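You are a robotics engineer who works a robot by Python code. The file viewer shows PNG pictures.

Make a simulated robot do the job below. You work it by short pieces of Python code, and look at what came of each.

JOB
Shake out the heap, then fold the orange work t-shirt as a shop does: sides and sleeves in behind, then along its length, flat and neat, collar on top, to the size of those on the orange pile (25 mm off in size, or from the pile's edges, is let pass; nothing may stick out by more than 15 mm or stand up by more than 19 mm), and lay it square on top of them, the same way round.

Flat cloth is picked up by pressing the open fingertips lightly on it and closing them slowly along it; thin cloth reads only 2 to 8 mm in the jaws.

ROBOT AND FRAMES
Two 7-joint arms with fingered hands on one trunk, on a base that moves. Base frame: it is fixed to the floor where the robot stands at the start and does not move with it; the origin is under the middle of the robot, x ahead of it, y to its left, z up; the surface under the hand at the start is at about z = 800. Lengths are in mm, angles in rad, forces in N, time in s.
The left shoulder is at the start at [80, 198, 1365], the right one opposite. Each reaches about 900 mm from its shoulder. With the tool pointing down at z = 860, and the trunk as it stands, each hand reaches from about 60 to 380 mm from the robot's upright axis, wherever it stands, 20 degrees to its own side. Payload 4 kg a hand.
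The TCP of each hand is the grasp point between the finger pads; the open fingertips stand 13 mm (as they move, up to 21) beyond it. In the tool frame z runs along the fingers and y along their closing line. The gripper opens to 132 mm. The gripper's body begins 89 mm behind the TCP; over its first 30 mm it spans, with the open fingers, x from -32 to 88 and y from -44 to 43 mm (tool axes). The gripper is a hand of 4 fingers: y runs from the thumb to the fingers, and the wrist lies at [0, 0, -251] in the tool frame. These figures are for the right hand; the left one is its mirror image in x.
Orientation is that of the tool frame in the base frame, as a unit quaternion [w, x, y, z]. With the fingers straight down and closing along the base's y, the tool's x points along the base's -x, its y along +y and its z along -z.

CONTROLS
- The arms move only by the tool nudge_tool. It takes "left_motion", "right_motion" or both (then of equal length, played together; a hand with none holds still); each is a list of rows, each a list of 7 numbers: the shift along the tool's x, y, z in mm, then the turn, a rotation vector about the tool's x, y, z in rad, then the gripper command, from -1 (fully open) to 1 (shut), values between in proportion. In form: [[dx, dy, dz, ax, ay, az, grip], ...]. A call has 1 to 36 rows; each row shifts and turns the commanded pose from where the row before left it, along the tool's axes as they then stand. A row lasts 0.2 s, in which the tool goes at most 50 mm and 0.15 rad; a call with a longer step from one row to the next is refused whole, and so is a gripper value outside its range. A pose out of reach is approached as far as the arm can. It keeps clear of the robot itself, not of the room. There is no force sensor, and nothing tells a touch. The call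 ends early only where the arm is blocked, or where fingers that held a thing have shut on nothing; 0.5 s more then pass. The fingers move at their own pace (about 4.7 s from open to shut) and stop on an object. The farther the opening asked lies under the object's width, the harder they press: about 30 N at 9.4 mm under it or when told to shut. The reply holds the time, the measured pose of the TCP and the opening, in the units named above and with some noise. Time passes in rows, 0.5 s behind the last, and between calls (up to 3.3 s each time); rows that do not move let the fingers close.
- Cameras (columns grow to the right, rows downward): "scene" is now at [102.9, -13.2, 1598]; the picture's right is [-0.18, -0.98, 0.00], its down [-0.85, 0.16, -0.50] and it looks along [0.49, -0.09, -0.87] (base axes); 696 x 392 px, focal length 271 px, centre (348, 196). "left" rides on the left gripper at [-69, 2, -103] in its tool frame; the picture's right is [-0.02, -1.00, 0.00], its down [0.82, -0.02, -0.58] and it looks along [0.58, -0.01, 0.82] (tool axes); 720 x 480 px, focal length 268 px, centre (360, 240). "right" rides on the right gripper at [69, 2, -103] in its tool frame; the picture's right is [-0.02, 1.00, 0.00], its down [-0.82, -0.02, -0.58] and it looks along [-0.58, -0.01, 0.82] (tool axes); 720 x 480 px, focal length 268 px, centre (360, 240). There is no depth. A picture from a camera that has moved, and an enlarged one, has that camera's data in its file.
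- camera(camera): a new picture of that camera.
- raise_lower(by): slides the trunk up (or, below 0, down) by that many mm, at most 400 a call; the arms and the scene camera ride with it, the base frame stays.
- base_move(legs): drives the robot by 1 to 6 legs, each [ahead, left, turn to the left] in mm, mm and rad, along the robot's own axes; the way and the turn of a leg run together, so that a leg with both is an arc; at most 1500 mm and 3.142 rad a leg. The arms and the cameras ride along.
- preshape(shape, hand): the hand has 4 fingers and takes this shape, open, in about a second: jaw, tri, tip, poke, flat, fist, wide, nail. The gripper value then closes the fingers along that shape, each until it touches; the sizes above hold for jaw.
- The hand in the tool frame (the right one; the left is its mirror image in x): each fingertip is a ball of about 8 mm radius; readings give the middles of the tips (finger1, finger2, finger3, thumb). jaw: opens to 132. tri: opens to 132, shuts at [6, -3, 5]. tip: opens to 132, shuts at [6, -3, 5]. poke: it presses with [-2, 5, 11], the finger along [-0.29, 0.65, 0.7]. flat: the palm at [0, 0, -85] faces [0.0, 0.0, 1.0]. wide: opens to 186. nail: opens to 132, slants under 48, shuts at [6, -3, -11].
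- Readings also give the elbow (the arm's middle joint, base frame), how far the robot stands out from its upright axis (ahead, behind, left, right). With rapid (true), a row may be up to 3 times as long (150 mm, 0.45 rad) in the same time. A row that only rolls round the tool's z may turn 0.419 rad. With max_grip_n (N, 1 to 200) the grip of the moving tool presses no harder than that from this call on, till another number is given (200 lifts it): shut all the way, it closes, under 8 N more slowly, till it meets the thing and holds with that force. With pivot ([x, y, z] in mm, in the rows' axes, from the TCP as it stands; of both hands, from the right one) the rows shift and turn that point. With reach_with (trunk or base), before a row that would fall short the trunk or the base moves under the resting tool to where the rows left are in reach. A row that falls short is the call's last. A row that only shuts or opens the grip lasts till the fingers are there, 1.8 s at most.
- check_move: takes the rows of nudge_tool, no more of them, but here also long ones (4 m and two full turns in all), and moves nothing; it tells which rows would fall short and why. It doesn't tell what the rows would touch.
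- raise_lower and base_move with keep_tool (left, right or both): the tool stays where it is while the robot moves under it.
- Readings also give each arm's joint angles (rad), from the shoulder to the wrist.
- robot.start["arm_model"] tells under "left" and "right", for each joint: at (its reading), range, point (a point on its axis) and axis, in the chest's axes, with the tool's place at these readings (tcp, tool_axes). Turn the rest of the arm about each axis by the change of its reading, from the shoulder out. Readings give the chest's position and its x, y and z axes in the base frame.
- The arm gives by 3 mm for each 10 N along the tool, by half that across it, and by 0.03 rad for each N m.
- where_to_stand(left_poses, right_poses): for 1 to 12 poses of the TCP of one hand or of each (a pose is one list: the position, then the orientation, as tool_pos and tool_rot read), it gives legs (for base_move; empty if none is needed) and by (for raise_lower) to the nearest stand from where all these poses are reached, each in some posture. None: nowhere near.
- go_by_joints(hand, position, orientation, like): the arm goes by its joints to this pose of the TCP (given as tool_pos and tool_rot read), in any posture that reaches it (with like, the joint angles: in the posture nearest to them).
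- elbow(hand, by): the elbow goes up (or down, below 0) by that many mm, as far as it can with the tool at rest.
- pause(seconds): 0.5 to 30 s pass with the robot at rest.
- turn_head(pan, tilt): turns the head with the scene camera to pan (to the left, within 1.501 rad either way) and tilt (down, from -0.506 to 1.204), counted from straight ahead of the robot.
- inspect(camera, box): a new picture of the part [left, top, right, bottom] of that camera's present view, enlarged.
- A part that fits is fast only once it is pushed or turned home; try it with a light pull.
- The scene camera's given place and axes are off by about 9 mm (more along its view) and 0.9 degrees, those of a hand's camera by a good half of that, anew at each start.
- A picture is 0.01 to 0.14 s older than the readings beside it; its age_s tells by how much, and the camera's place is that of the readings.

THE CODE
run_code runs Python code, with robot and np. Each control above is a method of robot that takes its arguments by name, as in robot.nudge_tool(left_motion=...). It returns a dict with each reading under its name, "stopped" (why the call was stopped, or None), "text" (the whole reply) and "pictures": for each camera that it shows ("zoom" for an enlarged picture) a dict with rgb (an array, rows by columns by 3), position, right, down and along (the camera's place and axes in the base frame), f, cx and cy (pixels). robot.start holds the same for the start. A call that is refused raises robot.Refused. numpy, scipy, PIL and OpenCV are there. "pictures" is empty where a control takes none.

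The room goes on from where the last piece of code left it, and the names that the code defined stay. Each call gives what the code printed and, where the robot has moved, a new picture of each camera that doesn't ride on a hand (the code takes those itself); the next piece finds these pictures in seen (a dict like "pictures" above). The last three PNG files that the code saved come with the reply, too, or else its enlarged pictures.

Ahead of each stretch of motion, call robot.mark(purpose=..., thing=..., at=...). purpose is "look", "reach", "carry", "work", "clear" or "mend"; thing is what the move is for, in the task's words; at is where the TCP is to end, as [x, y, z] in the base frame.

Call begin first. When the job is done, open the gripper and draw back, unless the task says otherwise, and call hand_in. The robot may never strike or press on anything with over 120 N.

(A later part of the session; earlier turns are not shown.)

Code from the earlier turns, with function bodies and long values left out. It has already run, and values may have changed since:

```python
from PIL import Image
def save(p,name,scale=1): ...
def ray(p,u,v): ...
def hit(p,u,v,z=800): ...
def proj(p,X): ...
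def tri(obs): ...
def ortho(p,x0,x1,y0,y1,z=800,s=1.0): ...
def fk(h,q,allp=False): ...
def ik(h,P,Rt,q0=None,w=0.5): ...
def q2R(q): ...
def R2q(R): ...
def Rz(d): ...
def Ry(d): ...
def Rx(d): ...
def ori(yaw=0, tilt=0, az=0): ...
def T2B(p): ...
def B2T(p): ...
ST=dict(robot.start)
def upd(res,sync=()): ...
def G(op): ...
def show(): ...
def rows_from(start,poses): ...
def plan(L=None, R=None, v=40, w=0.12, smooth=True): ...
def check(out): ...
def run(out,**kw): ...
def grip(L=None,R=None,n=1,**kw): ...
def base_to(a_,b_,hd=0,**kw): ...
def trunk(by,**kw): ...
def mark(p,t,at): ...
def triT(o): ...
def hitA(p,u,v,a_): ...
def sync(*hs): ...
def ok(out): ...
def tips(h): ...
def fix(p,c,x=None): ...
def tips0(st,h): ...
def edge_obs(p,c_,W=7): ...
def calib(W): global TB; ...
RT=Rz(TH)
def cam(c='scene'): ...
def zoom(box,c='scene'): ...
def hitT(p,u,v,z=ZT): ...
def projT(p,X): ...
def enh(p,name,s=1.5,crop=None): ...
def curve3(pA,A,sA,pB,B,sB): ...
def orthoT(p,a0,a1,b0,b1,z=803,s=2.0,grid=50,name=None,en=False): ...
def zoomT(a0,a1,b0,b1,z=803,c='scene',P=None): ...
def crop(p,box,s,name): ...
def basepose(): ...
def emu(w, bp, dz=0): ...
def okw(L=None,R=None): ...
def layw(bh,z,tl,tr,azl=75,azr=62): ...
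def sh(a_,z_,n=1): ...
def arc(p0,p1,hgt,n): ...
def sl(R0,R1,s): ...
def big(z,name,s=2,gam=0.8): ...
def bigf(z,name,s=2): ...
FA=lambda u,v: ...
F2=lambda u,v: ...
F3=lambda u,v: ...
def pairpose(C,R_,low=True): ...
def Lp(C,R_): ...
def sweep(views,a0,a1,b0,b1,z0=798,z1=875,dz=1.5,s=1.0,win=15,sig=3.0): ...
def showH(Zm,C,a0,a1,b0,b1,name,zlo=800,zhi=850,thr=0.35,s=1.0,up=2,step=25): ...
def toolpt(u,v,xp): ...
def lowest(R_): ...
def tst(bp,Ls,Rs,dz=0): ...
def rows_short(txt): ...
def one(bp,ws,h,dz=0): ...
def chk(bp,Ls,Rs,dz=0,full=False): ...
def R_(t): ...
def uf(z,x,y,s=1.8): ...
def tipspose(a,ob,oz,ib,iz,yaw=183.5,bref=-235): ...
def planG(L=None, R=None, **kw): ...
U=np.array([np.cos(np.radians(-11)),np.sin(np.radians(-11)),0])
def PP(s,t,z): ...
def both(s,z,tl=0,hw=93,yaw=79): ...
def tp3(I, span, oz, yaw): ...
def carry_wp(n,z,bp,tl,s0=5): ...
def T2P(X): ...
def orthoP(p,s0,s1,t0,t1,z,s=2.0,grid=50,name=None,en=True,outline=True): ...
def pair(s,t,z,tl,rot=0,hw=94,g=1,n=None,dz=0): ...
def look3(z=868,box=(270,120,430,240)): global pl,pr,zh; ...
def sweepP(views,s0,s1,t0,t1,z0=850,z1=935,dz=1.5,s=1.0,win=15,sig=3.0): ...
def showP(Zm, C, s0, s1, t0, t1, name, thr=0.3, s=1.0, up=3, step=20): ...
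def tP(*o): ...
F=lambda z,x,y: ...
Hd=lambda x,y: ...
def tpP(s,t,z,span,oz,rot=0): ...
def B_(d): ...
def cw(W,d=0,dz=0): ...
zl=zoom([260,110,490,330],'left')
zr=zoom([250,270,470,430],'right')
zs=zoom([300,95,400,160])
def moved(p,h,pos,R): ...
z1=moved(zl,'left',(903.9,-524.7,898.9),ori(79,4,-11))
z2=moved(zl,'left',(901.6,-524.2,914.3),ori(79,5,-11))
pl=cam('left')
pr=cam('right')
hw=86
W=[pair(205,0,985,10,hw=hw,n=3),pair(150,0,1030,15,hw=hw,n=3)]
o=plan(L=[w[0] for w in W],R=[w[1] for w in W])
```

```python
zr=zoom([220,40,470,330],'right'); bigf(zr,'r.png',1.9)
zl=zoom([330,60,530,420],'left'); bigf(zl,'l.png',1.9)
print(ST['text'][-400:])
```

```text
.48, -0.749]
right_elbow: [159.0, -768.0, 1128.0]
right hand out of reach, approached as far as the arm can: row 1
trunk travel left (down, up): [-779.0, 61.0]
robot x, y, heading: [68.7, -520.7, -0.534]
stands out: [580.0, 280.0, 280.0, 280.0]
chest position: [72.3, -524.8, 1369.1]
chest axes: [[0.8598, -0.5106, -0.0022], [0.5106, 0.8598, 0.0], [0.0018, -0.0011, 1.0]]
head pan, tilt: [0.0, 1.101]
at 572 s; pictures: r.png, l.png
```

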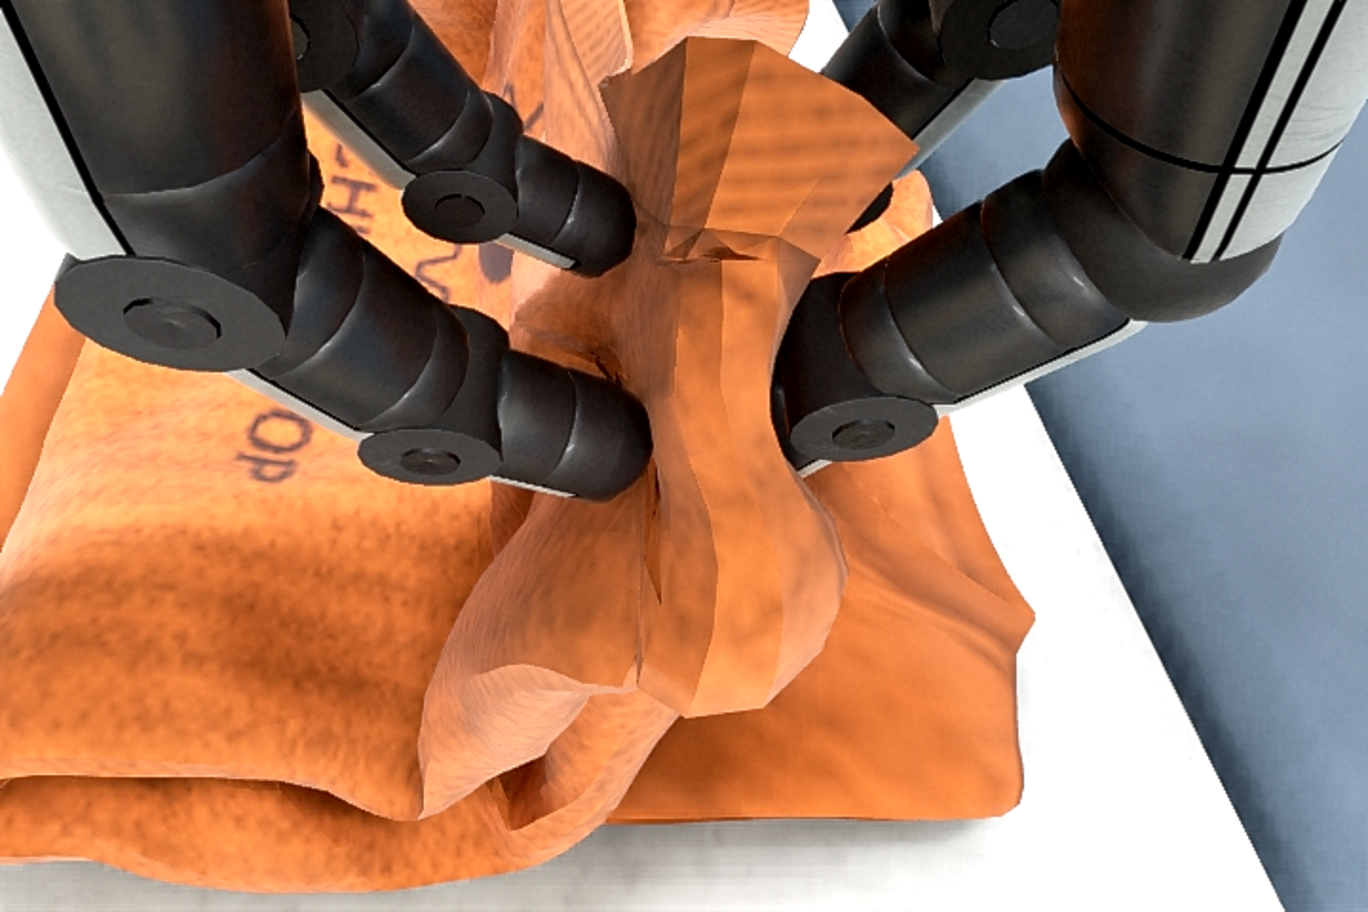

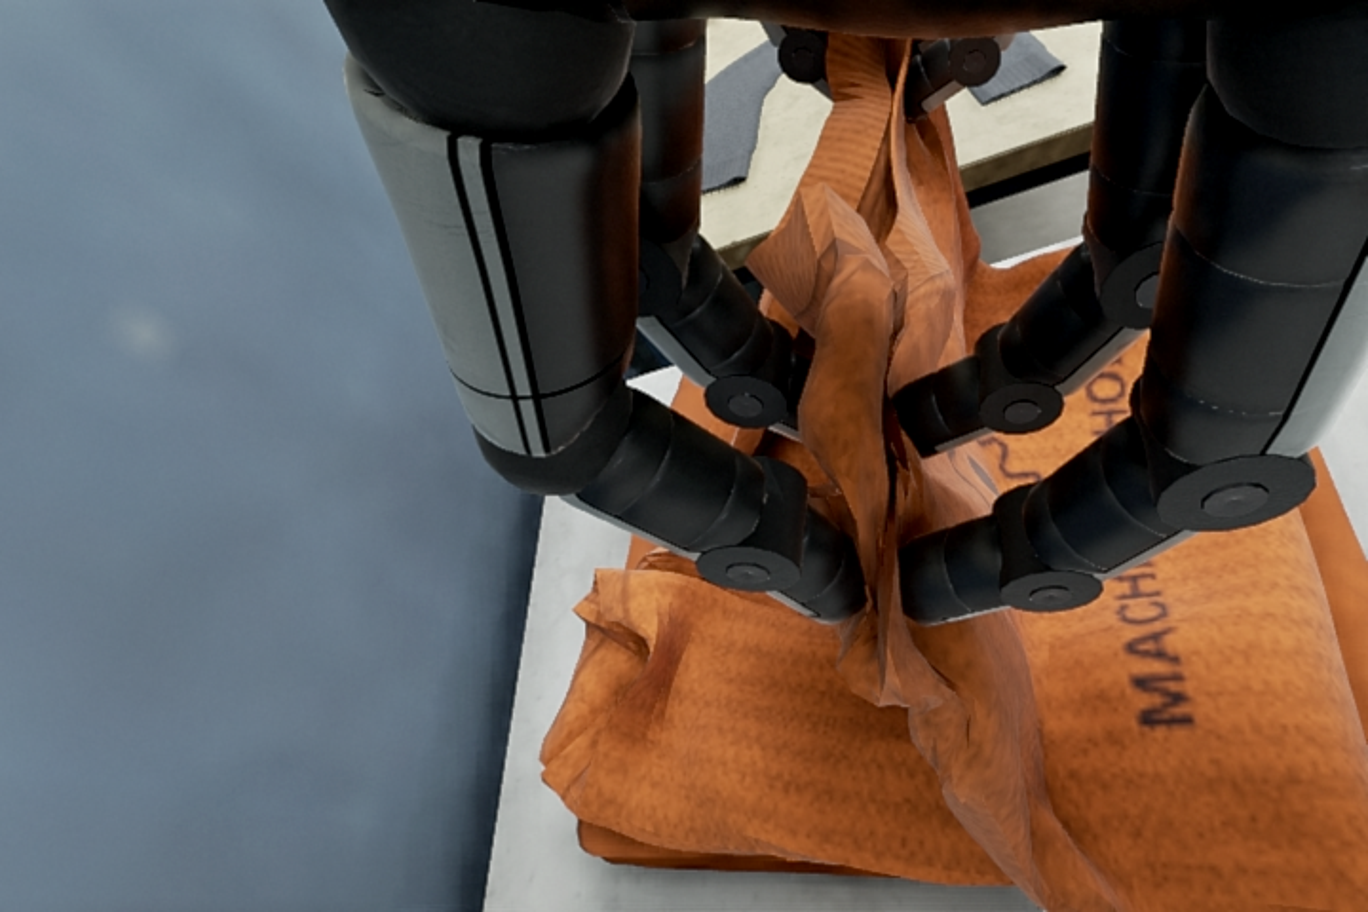

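```python
sync()
W=[pair(208,0,985,10,hw=hw,n=3),pair(250,0,944,7,hw=hw,n=3),pair(262,0,924,6,hw=hw,n=2)]
o=plan(L=[w[0] for w in W],R=[w[1] for w in W]); print(ok(o))
mark('mend','hem caught in the right hand',W[-1][1][0])
if ok(o)[0] and run(o):
    zr0=zoom([220,60,470,330],'right'); bigf(zr0,'r0.png',1.7)
    o=plan(R=[(PP(264,-86,924),ori(79,6,-11),G(24),5)],smooth=False); run(o,max_grip_n=14); show()
    zr1=zoom([220,60,470,330],'right'); bigf(zr1,'r1.png',1.7)
    zl=zoom([250,270,470,430],'left'); bigf(zl,'l.png',1.6)
```

```text
(True, '')
t 576.6 stopped None base T [ 237.35 -468.52] hdg -11.2 chest z 1369.1
left T [ 885.11 -520.64  923.9 ] cmd [ 885.1  -521.07  924.  ] z [ 0.11 -0.02 -0.99] y [-0.98  0.19 -0.11] open 8.0 q [-0.223, 0.457, 0.6, 0.656, 2.47, 1.963, -0.414] elb [ 573.61 -389.97 1168.  ]
right T [ 854.86 -690.14  924.9 ] cmd [ 854.24 -690.29  924.  ] z [ 0.1  -0.02 -0.99] y [-0.98  0.19 -0.11] open 24.1 q [-0.19, 0.499, 0.473, 0.782, 2.449, 2.019, -0.49] elb [ 518.18 -681.82 1157.  ]
at 577 s; pictures: scene, r0.png, r1.png, l.png
```

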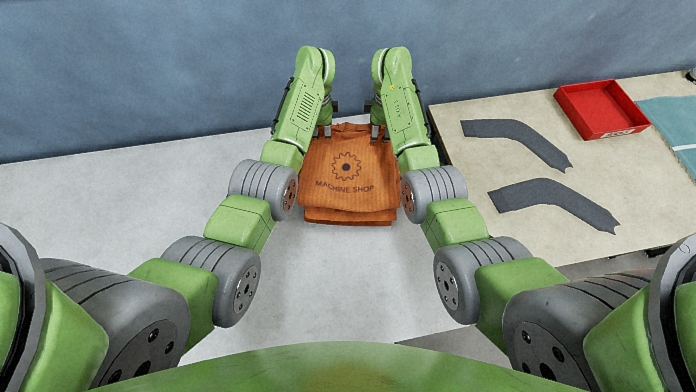

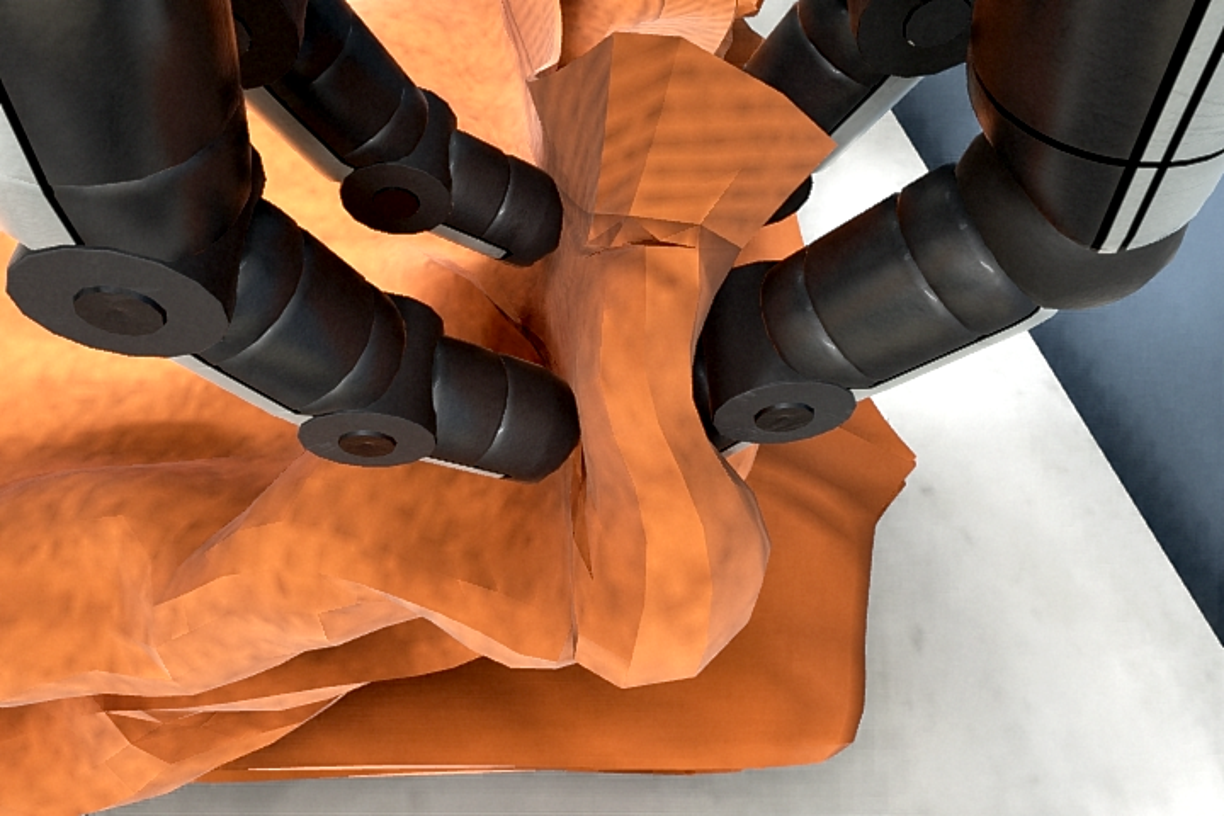

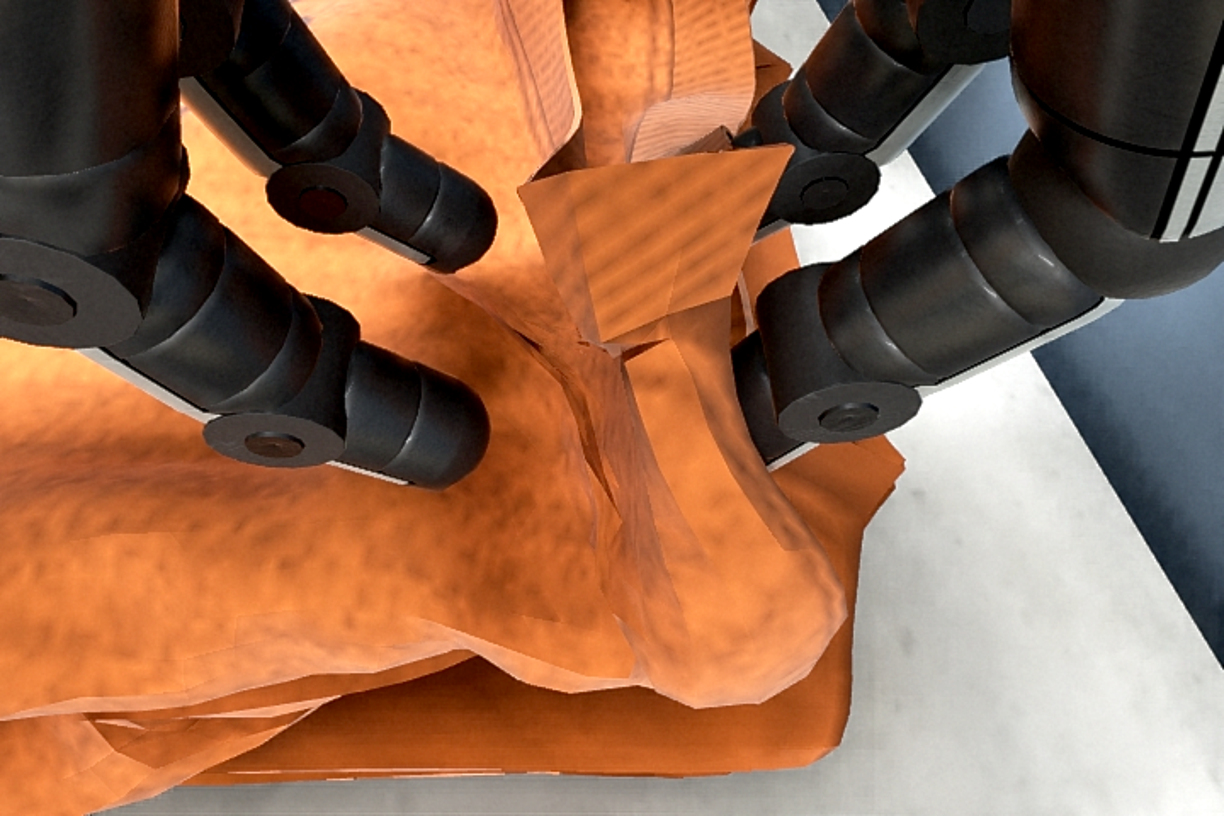

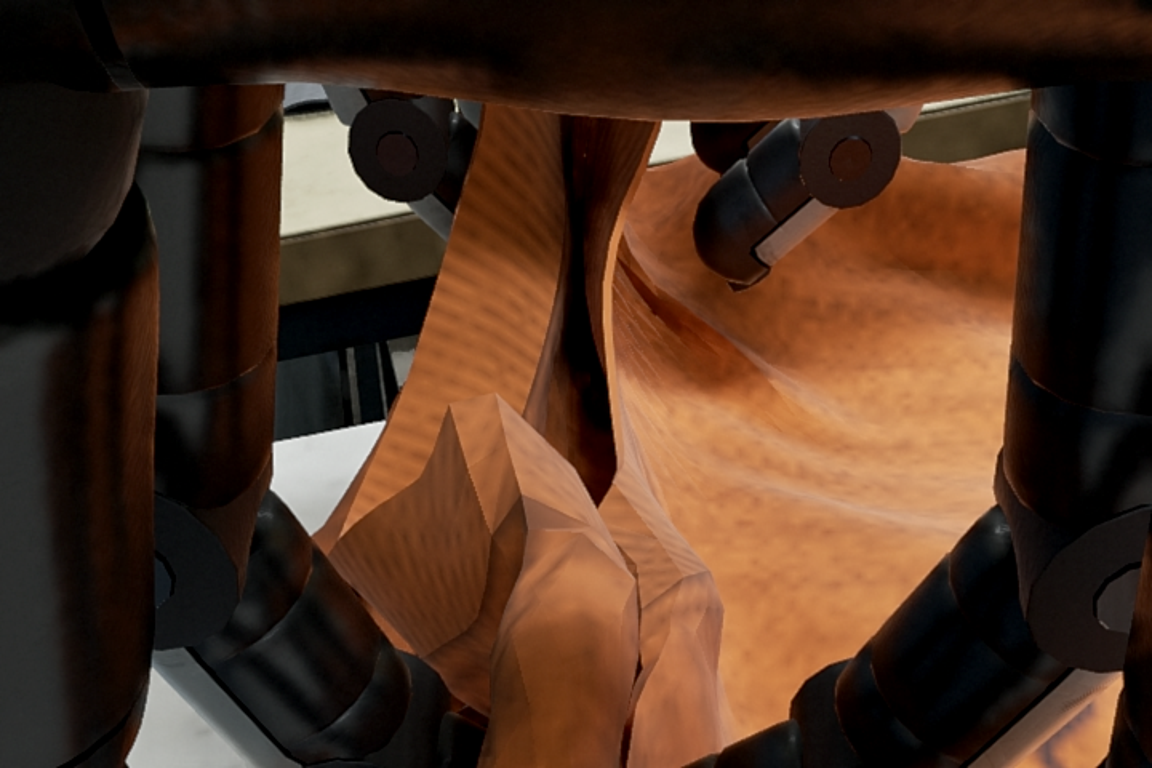

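```python
o=plan(R=[(PP(266,-86,922),ori(79,6,-11),1,3)],smooth=False); run(o,max_grip_n=14); grip(R=1,n=1); show()
zr0=zoom([220,60,470,330],'right'); bigf(zr0,'r0.png',1.6)
W=[pair(228,0,962,9,hw=hw,n=3)]
o=plan(L=[w[0] for w in W],R=[w[1] for w in W]); run(o); show()
zr1=zoom([220,60,470,330],'right'); bigf(zr1,'r1.png',1.6)
pl=cam('left'); pr=cam('right'); Image.fromarray(np.hstack([pl['rgb'],pr['rgb']]).astype('uint8')).save('h.png')
```

```text
t 579.2 stopped None base T [ 237.35 -468.52] hdg -11.2 chest z 1369.1
left T [ 885.11 -520.64  923.9 ] cmd [ 885.1  -521.07  924.  ] z [ 0.11 -0.02 -0.99] y [-0.98  0.19 -0.11] open 8.0 q [-0.223, 0.457, 0.6, 0.656, 2.47, 1.963, -0.415] elb [ 573.61 -389.97 1168.  ]
right T [ 856.38 -690.56  922.7 ] cmd [ 856.2  -690.68  922.  ] z [ 0.1  -0.02 -0.99] y [-0.98  0.19 -0.11] open 0.0 q [-0.19, 0.51, 0.461, 0.775, 2.456, 2.007, -0.485] elb [ 519.46 -682.43 1158.  ]
t 580.7 stopped None base T [ 237.35 -468.52] hdg -11.2 chest z 1369.1
left T [ 852.08 -514.43  961.5 ] cmd [ 851.72 -514.58  962.  ] z [ 0.15 -0.03 -0.99] y [-0.97  0.19 -0.15] open 8.0 q [-0.243, 0.216, 0.838, 0.824, 2.358, 2.142, -0.499] elb [ 537.69 -378.21 1154.  ]
right T [ 819.2  -683.37  962.3 ] cmd [ 818.9  -683.42  962.  ] z [ 0.15 -0.03 -0.99] y [-0.97  0.19 -0.16] open 0.0 q [-0.208, 0.253, 0.7, 0.979, 2.321, 2.218, -0.595] elb [ 478.58 -677.71 1139.  ]
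at 582 s; pictures: scene, r0.png, r1.png, h.png
```

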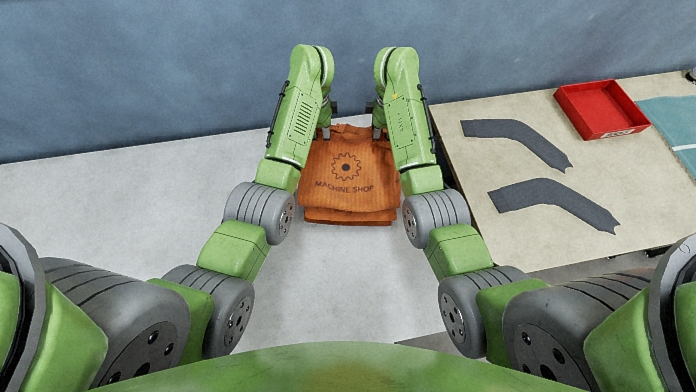

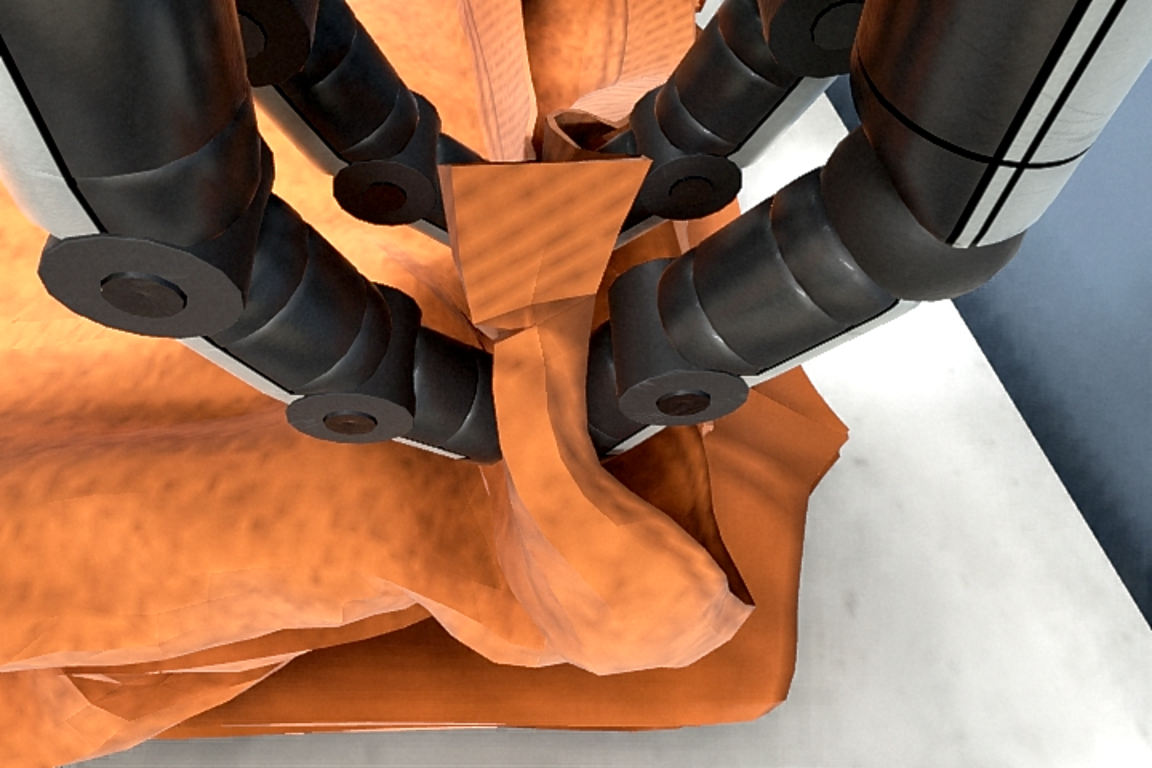

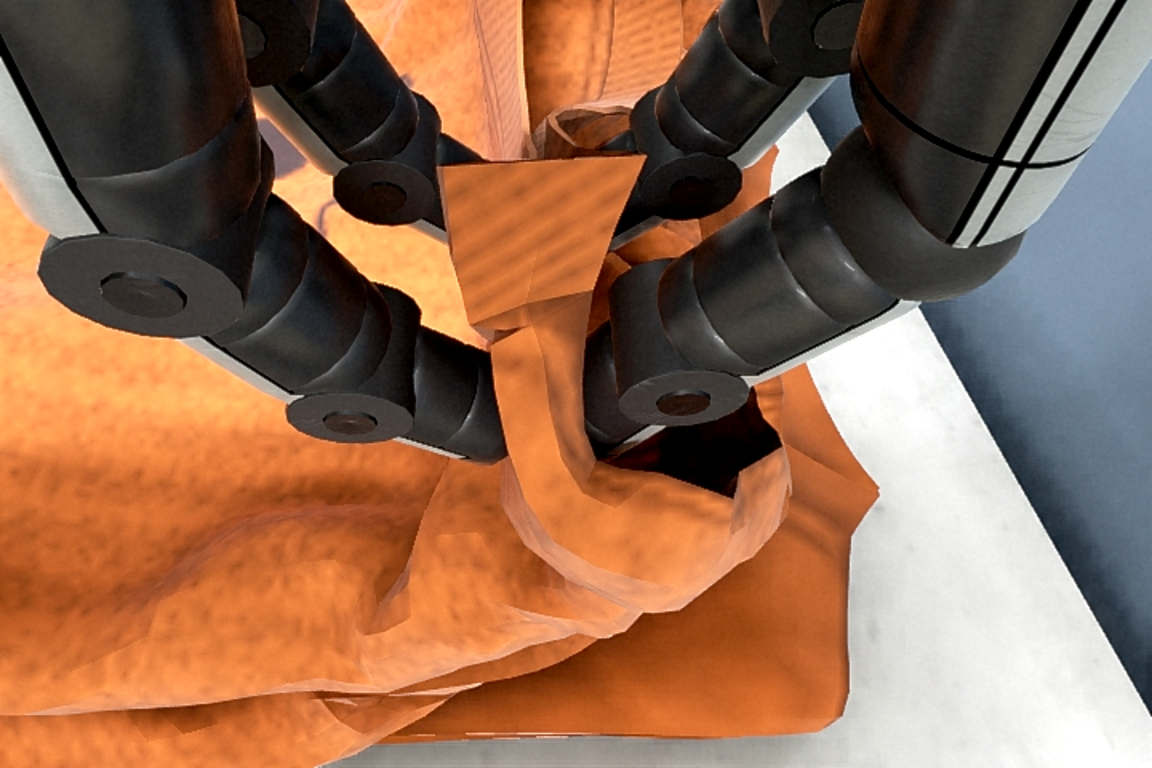

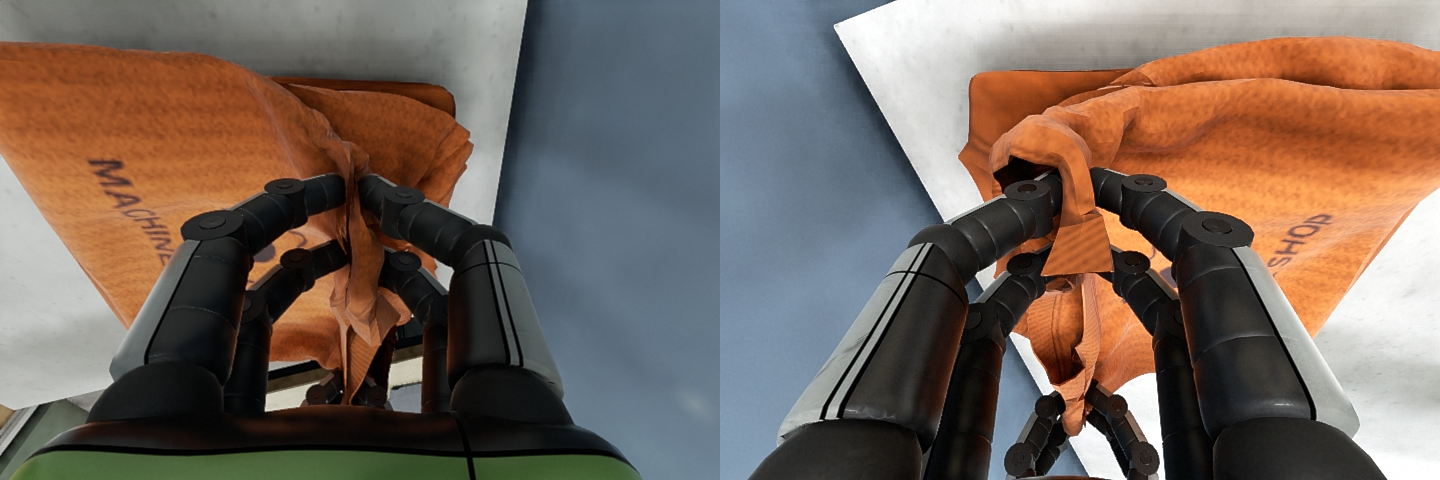

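```python
W=[pair(185,0,1003,12,hw=hw,n=2),pair(135,0,1050,16,hw=hw,n=3)]
o=plan(L=[w[0] for w in W],R=[w[1] for w in W]); print(ok(o))
mark('mend','fold of the t-shirt, drawn back to the pile edge',PP(-130,86,1130))
if ok(o)[0] and run(o):
    show(); look3(870)
```

```text
(True, '')
t 583.1 stopped None base T [ 237.22 -468.46] hdg -11.2 chest z 1369.1
left T [ 761.29 -497.03 1049.7 ] cmd [ 760.43 -496.84 1050.  ] z [ 0.27 -0.05 -0.96] y [-0.94  0.18 -0.27] open 8.0 q [-0.319, -0.291, 1.299, 1.168, 2.1, 2.452, -0.665] elb [ 454.03 -348.23 1149.  ]
right T [ 728.31 -666.   1049.9 ] cmd [ 727.61 -665.68 1050.  ] z [ 0.27 -0.05 -0.96] y [-0.94  0.18 -0.27] open 0.0 q [-0.271, -0.234, 1.162, 1.304, 2.028, 2.566, -0.813] elb [ 396.04 -671.72 1134.  ]
at 584 s; pictures: scene, h.png, z.png, o.png
```

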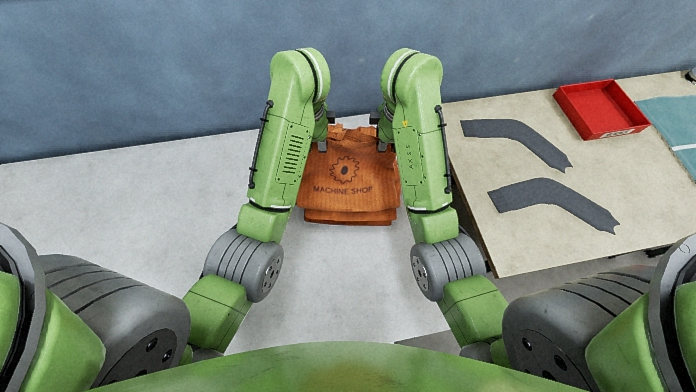

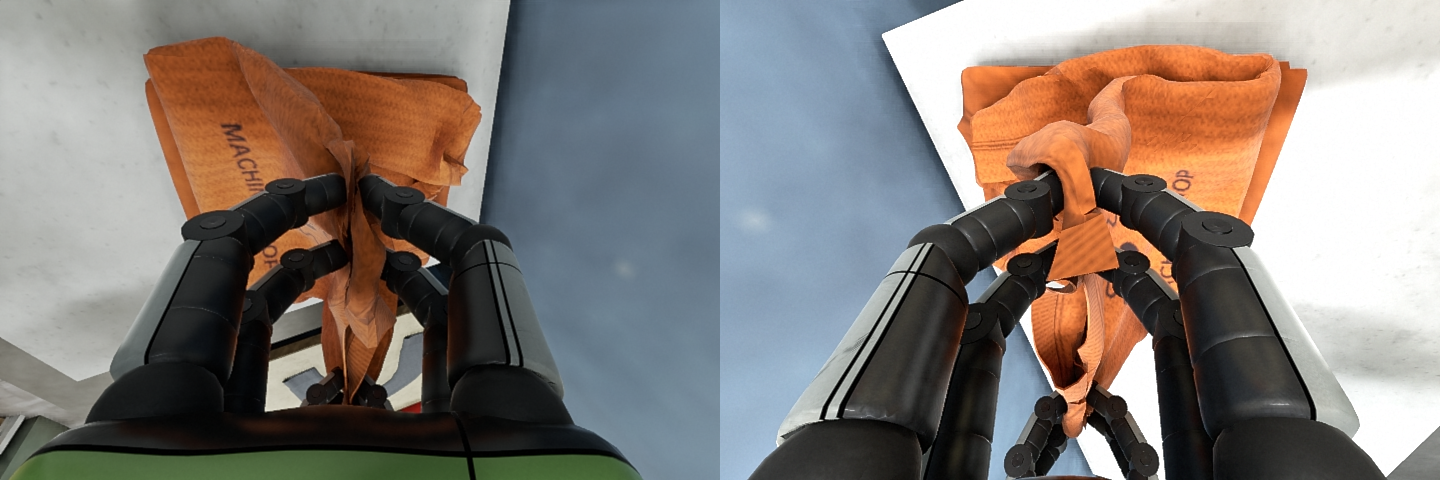

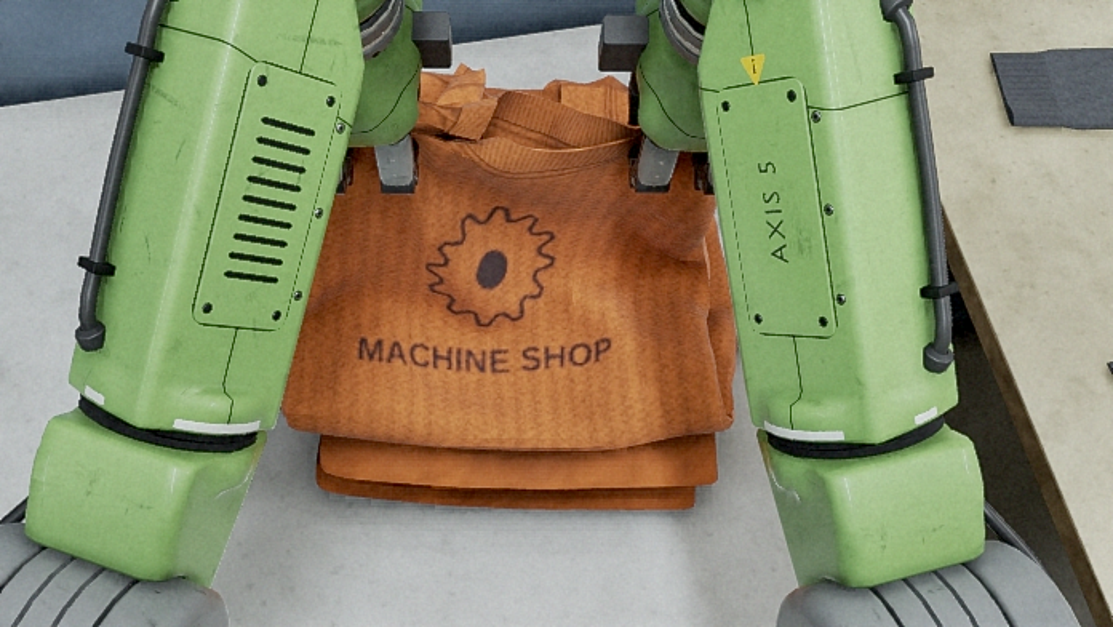

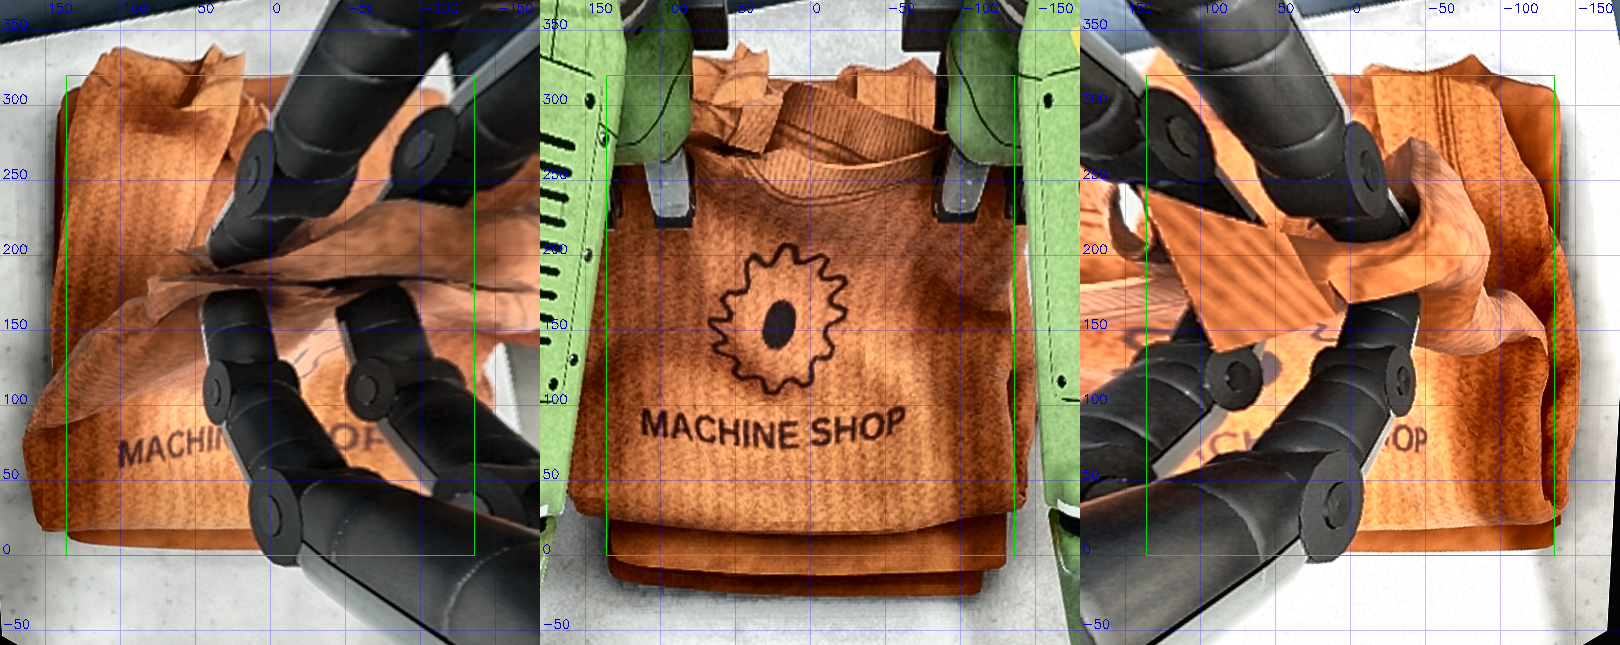

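```python
Ls=[(PP(90,86,1068),ori(79,20,-11),1,2),(PP(50,86,1078),ori(79,24,-11),1,2)]
Rs=[(PP(92,-84,1085),ori(79,20,-11),1,2),(PP(50,-84,1108),ori(79,24,-11),1,2)]
o=plan(L=Ls,R=Rs); print(ok(o))
if ok(o)[0] and run(o):
    trunk(60); show()
    b=basepose(); base_to(b[0]-140*U[0],b[1]-140*U[1],b[2]); show()
    print(T2P(B2T(ST['left_tool_pos'])),T2P(B2T(ST['right_tool_pos'])))
    look3(868)
```

```text
(True, '')
t 586.9 stopped None base T [ 237.35 -468.52] hdg -11.2 chest z 1429.4
left T [ 678.24 -481.47 1137.1 ] cmd [ 678.24 -481.47 1137.1 ] z [ 0.4  -0.07 -0.91] y [-0.9   0.17 -0.4 ] open 8.0 q [-0.459, -0.719, 1.403, 1.599, 2.007, 2.44, -0.572] elb [ 374.94 -307.12 1196.  ]
right T [ 645.92 -648.09 1167.2 ] cmd [ 645.92 -648.09 1167.2 ] z [ 0.4  -0.08 -0.91] y [-0.9   0.17 -0.41] open 0.0 q [-0.389, -0.696, 1.442, 1.632, 1.904, 2.611, -0.789] elb [ 310.9  -674.06 1202.  ]
t 588.6 stopped None base T [ 102.39 -446.71] hdg -11.8 chest z 1429.3
left T [ 545.73 -455.72 1135.1 ] cmd [ 545.73 -455.72 1135.1 ] z [ 0.39 -0.08 -0.92] y [-0.9   0.18 -0.4 ] open 7.7 q [-0.457, -0.719, 1.403, 1.599, 2.007, 2.438, -0.572] elb [ 237.25 -280.22 1196.  ]
right T [ 512.96 -622.29 1165.  ] cmd [ 512.96 -622.29 1165.  ] z [ 0.4  -0.08 -0.92] y [-0.9   0.17 -0.4 ] open 0.0 q [-0.389, -0.696, 1.443, 1.632, 1.904, 2.611, -0.789] elb [ 171.94 -646.55 1202.  ]
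[ -83.6    85.39 1135.1 ] [ -83.98  -84.36 1165.  ]
at 590 s; pictures: scene, h.png, z.png, o.png
```

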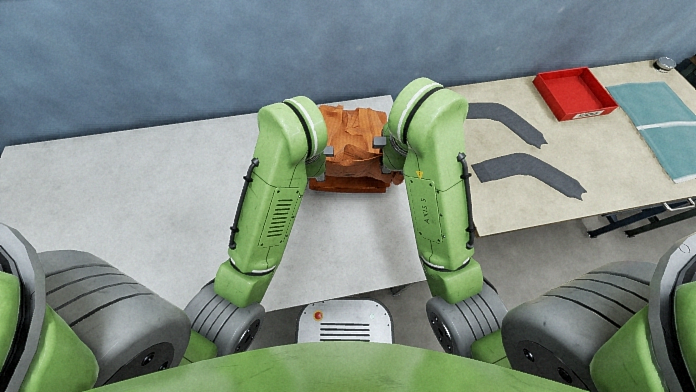

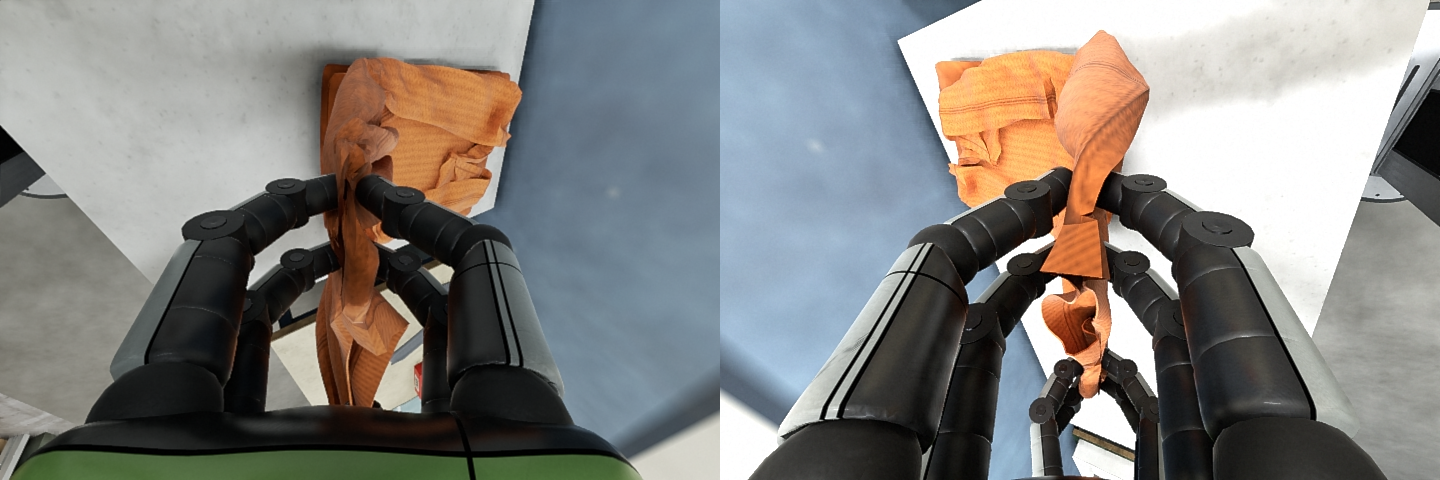

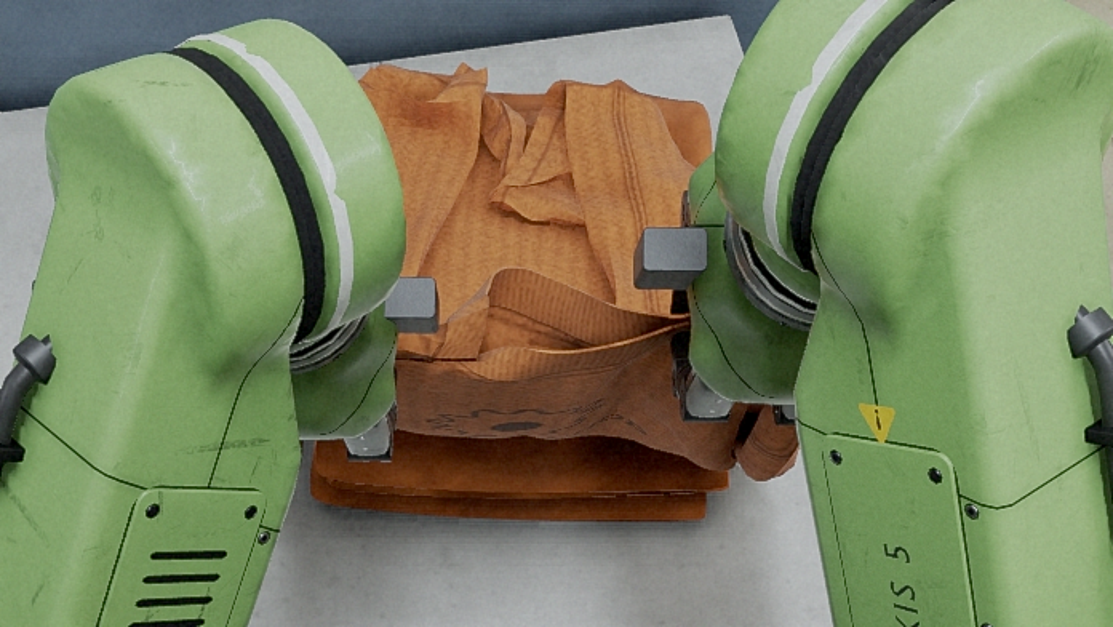

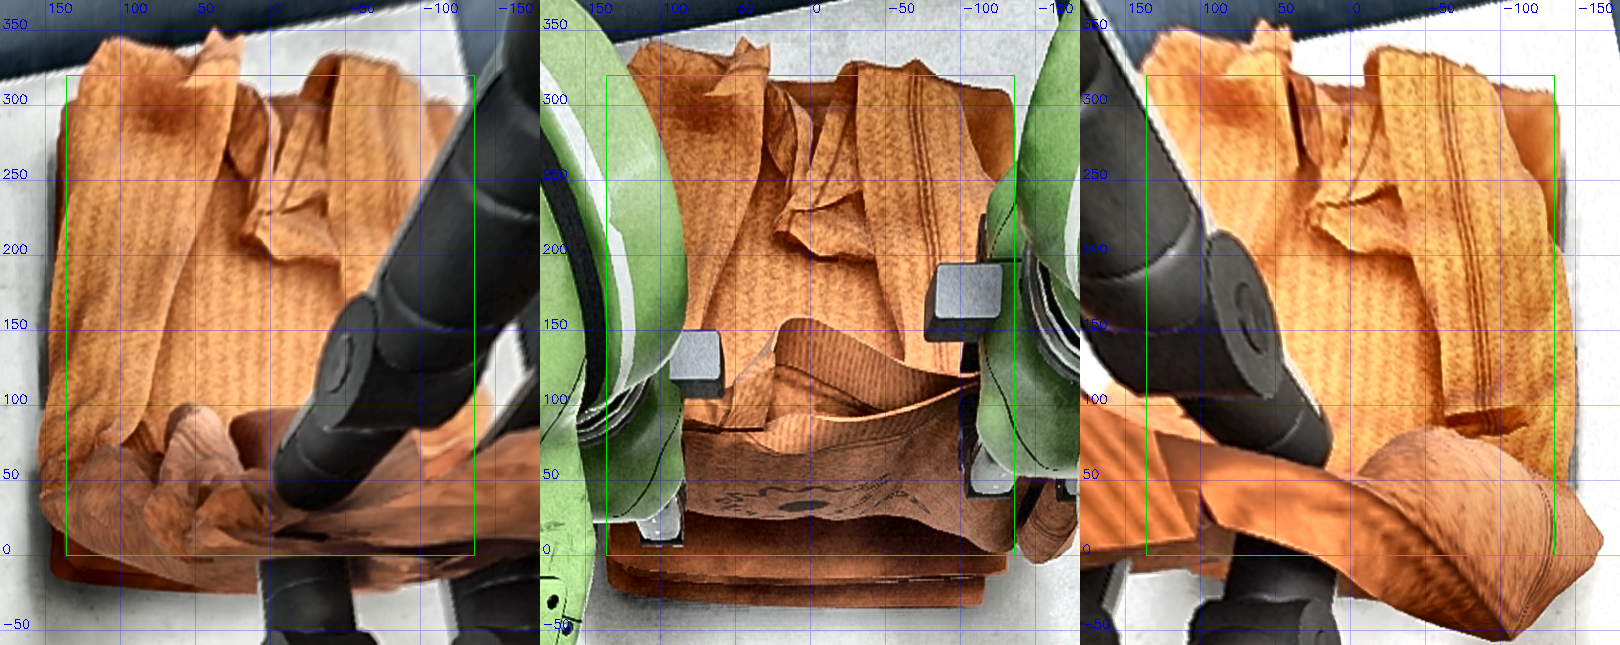

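```python
zs=zoom([315,98,395,168]); big(zs,'z.png',2.0)
zl=zoom([340,40,540,230],'left'); big(zl,'l.png',1.9)
zr=zoom([200,20,450,230],'right'); big(zr,'r.png',1.9)
```

```text
at 590 s; pictures: z.png, l.png, r.png
```

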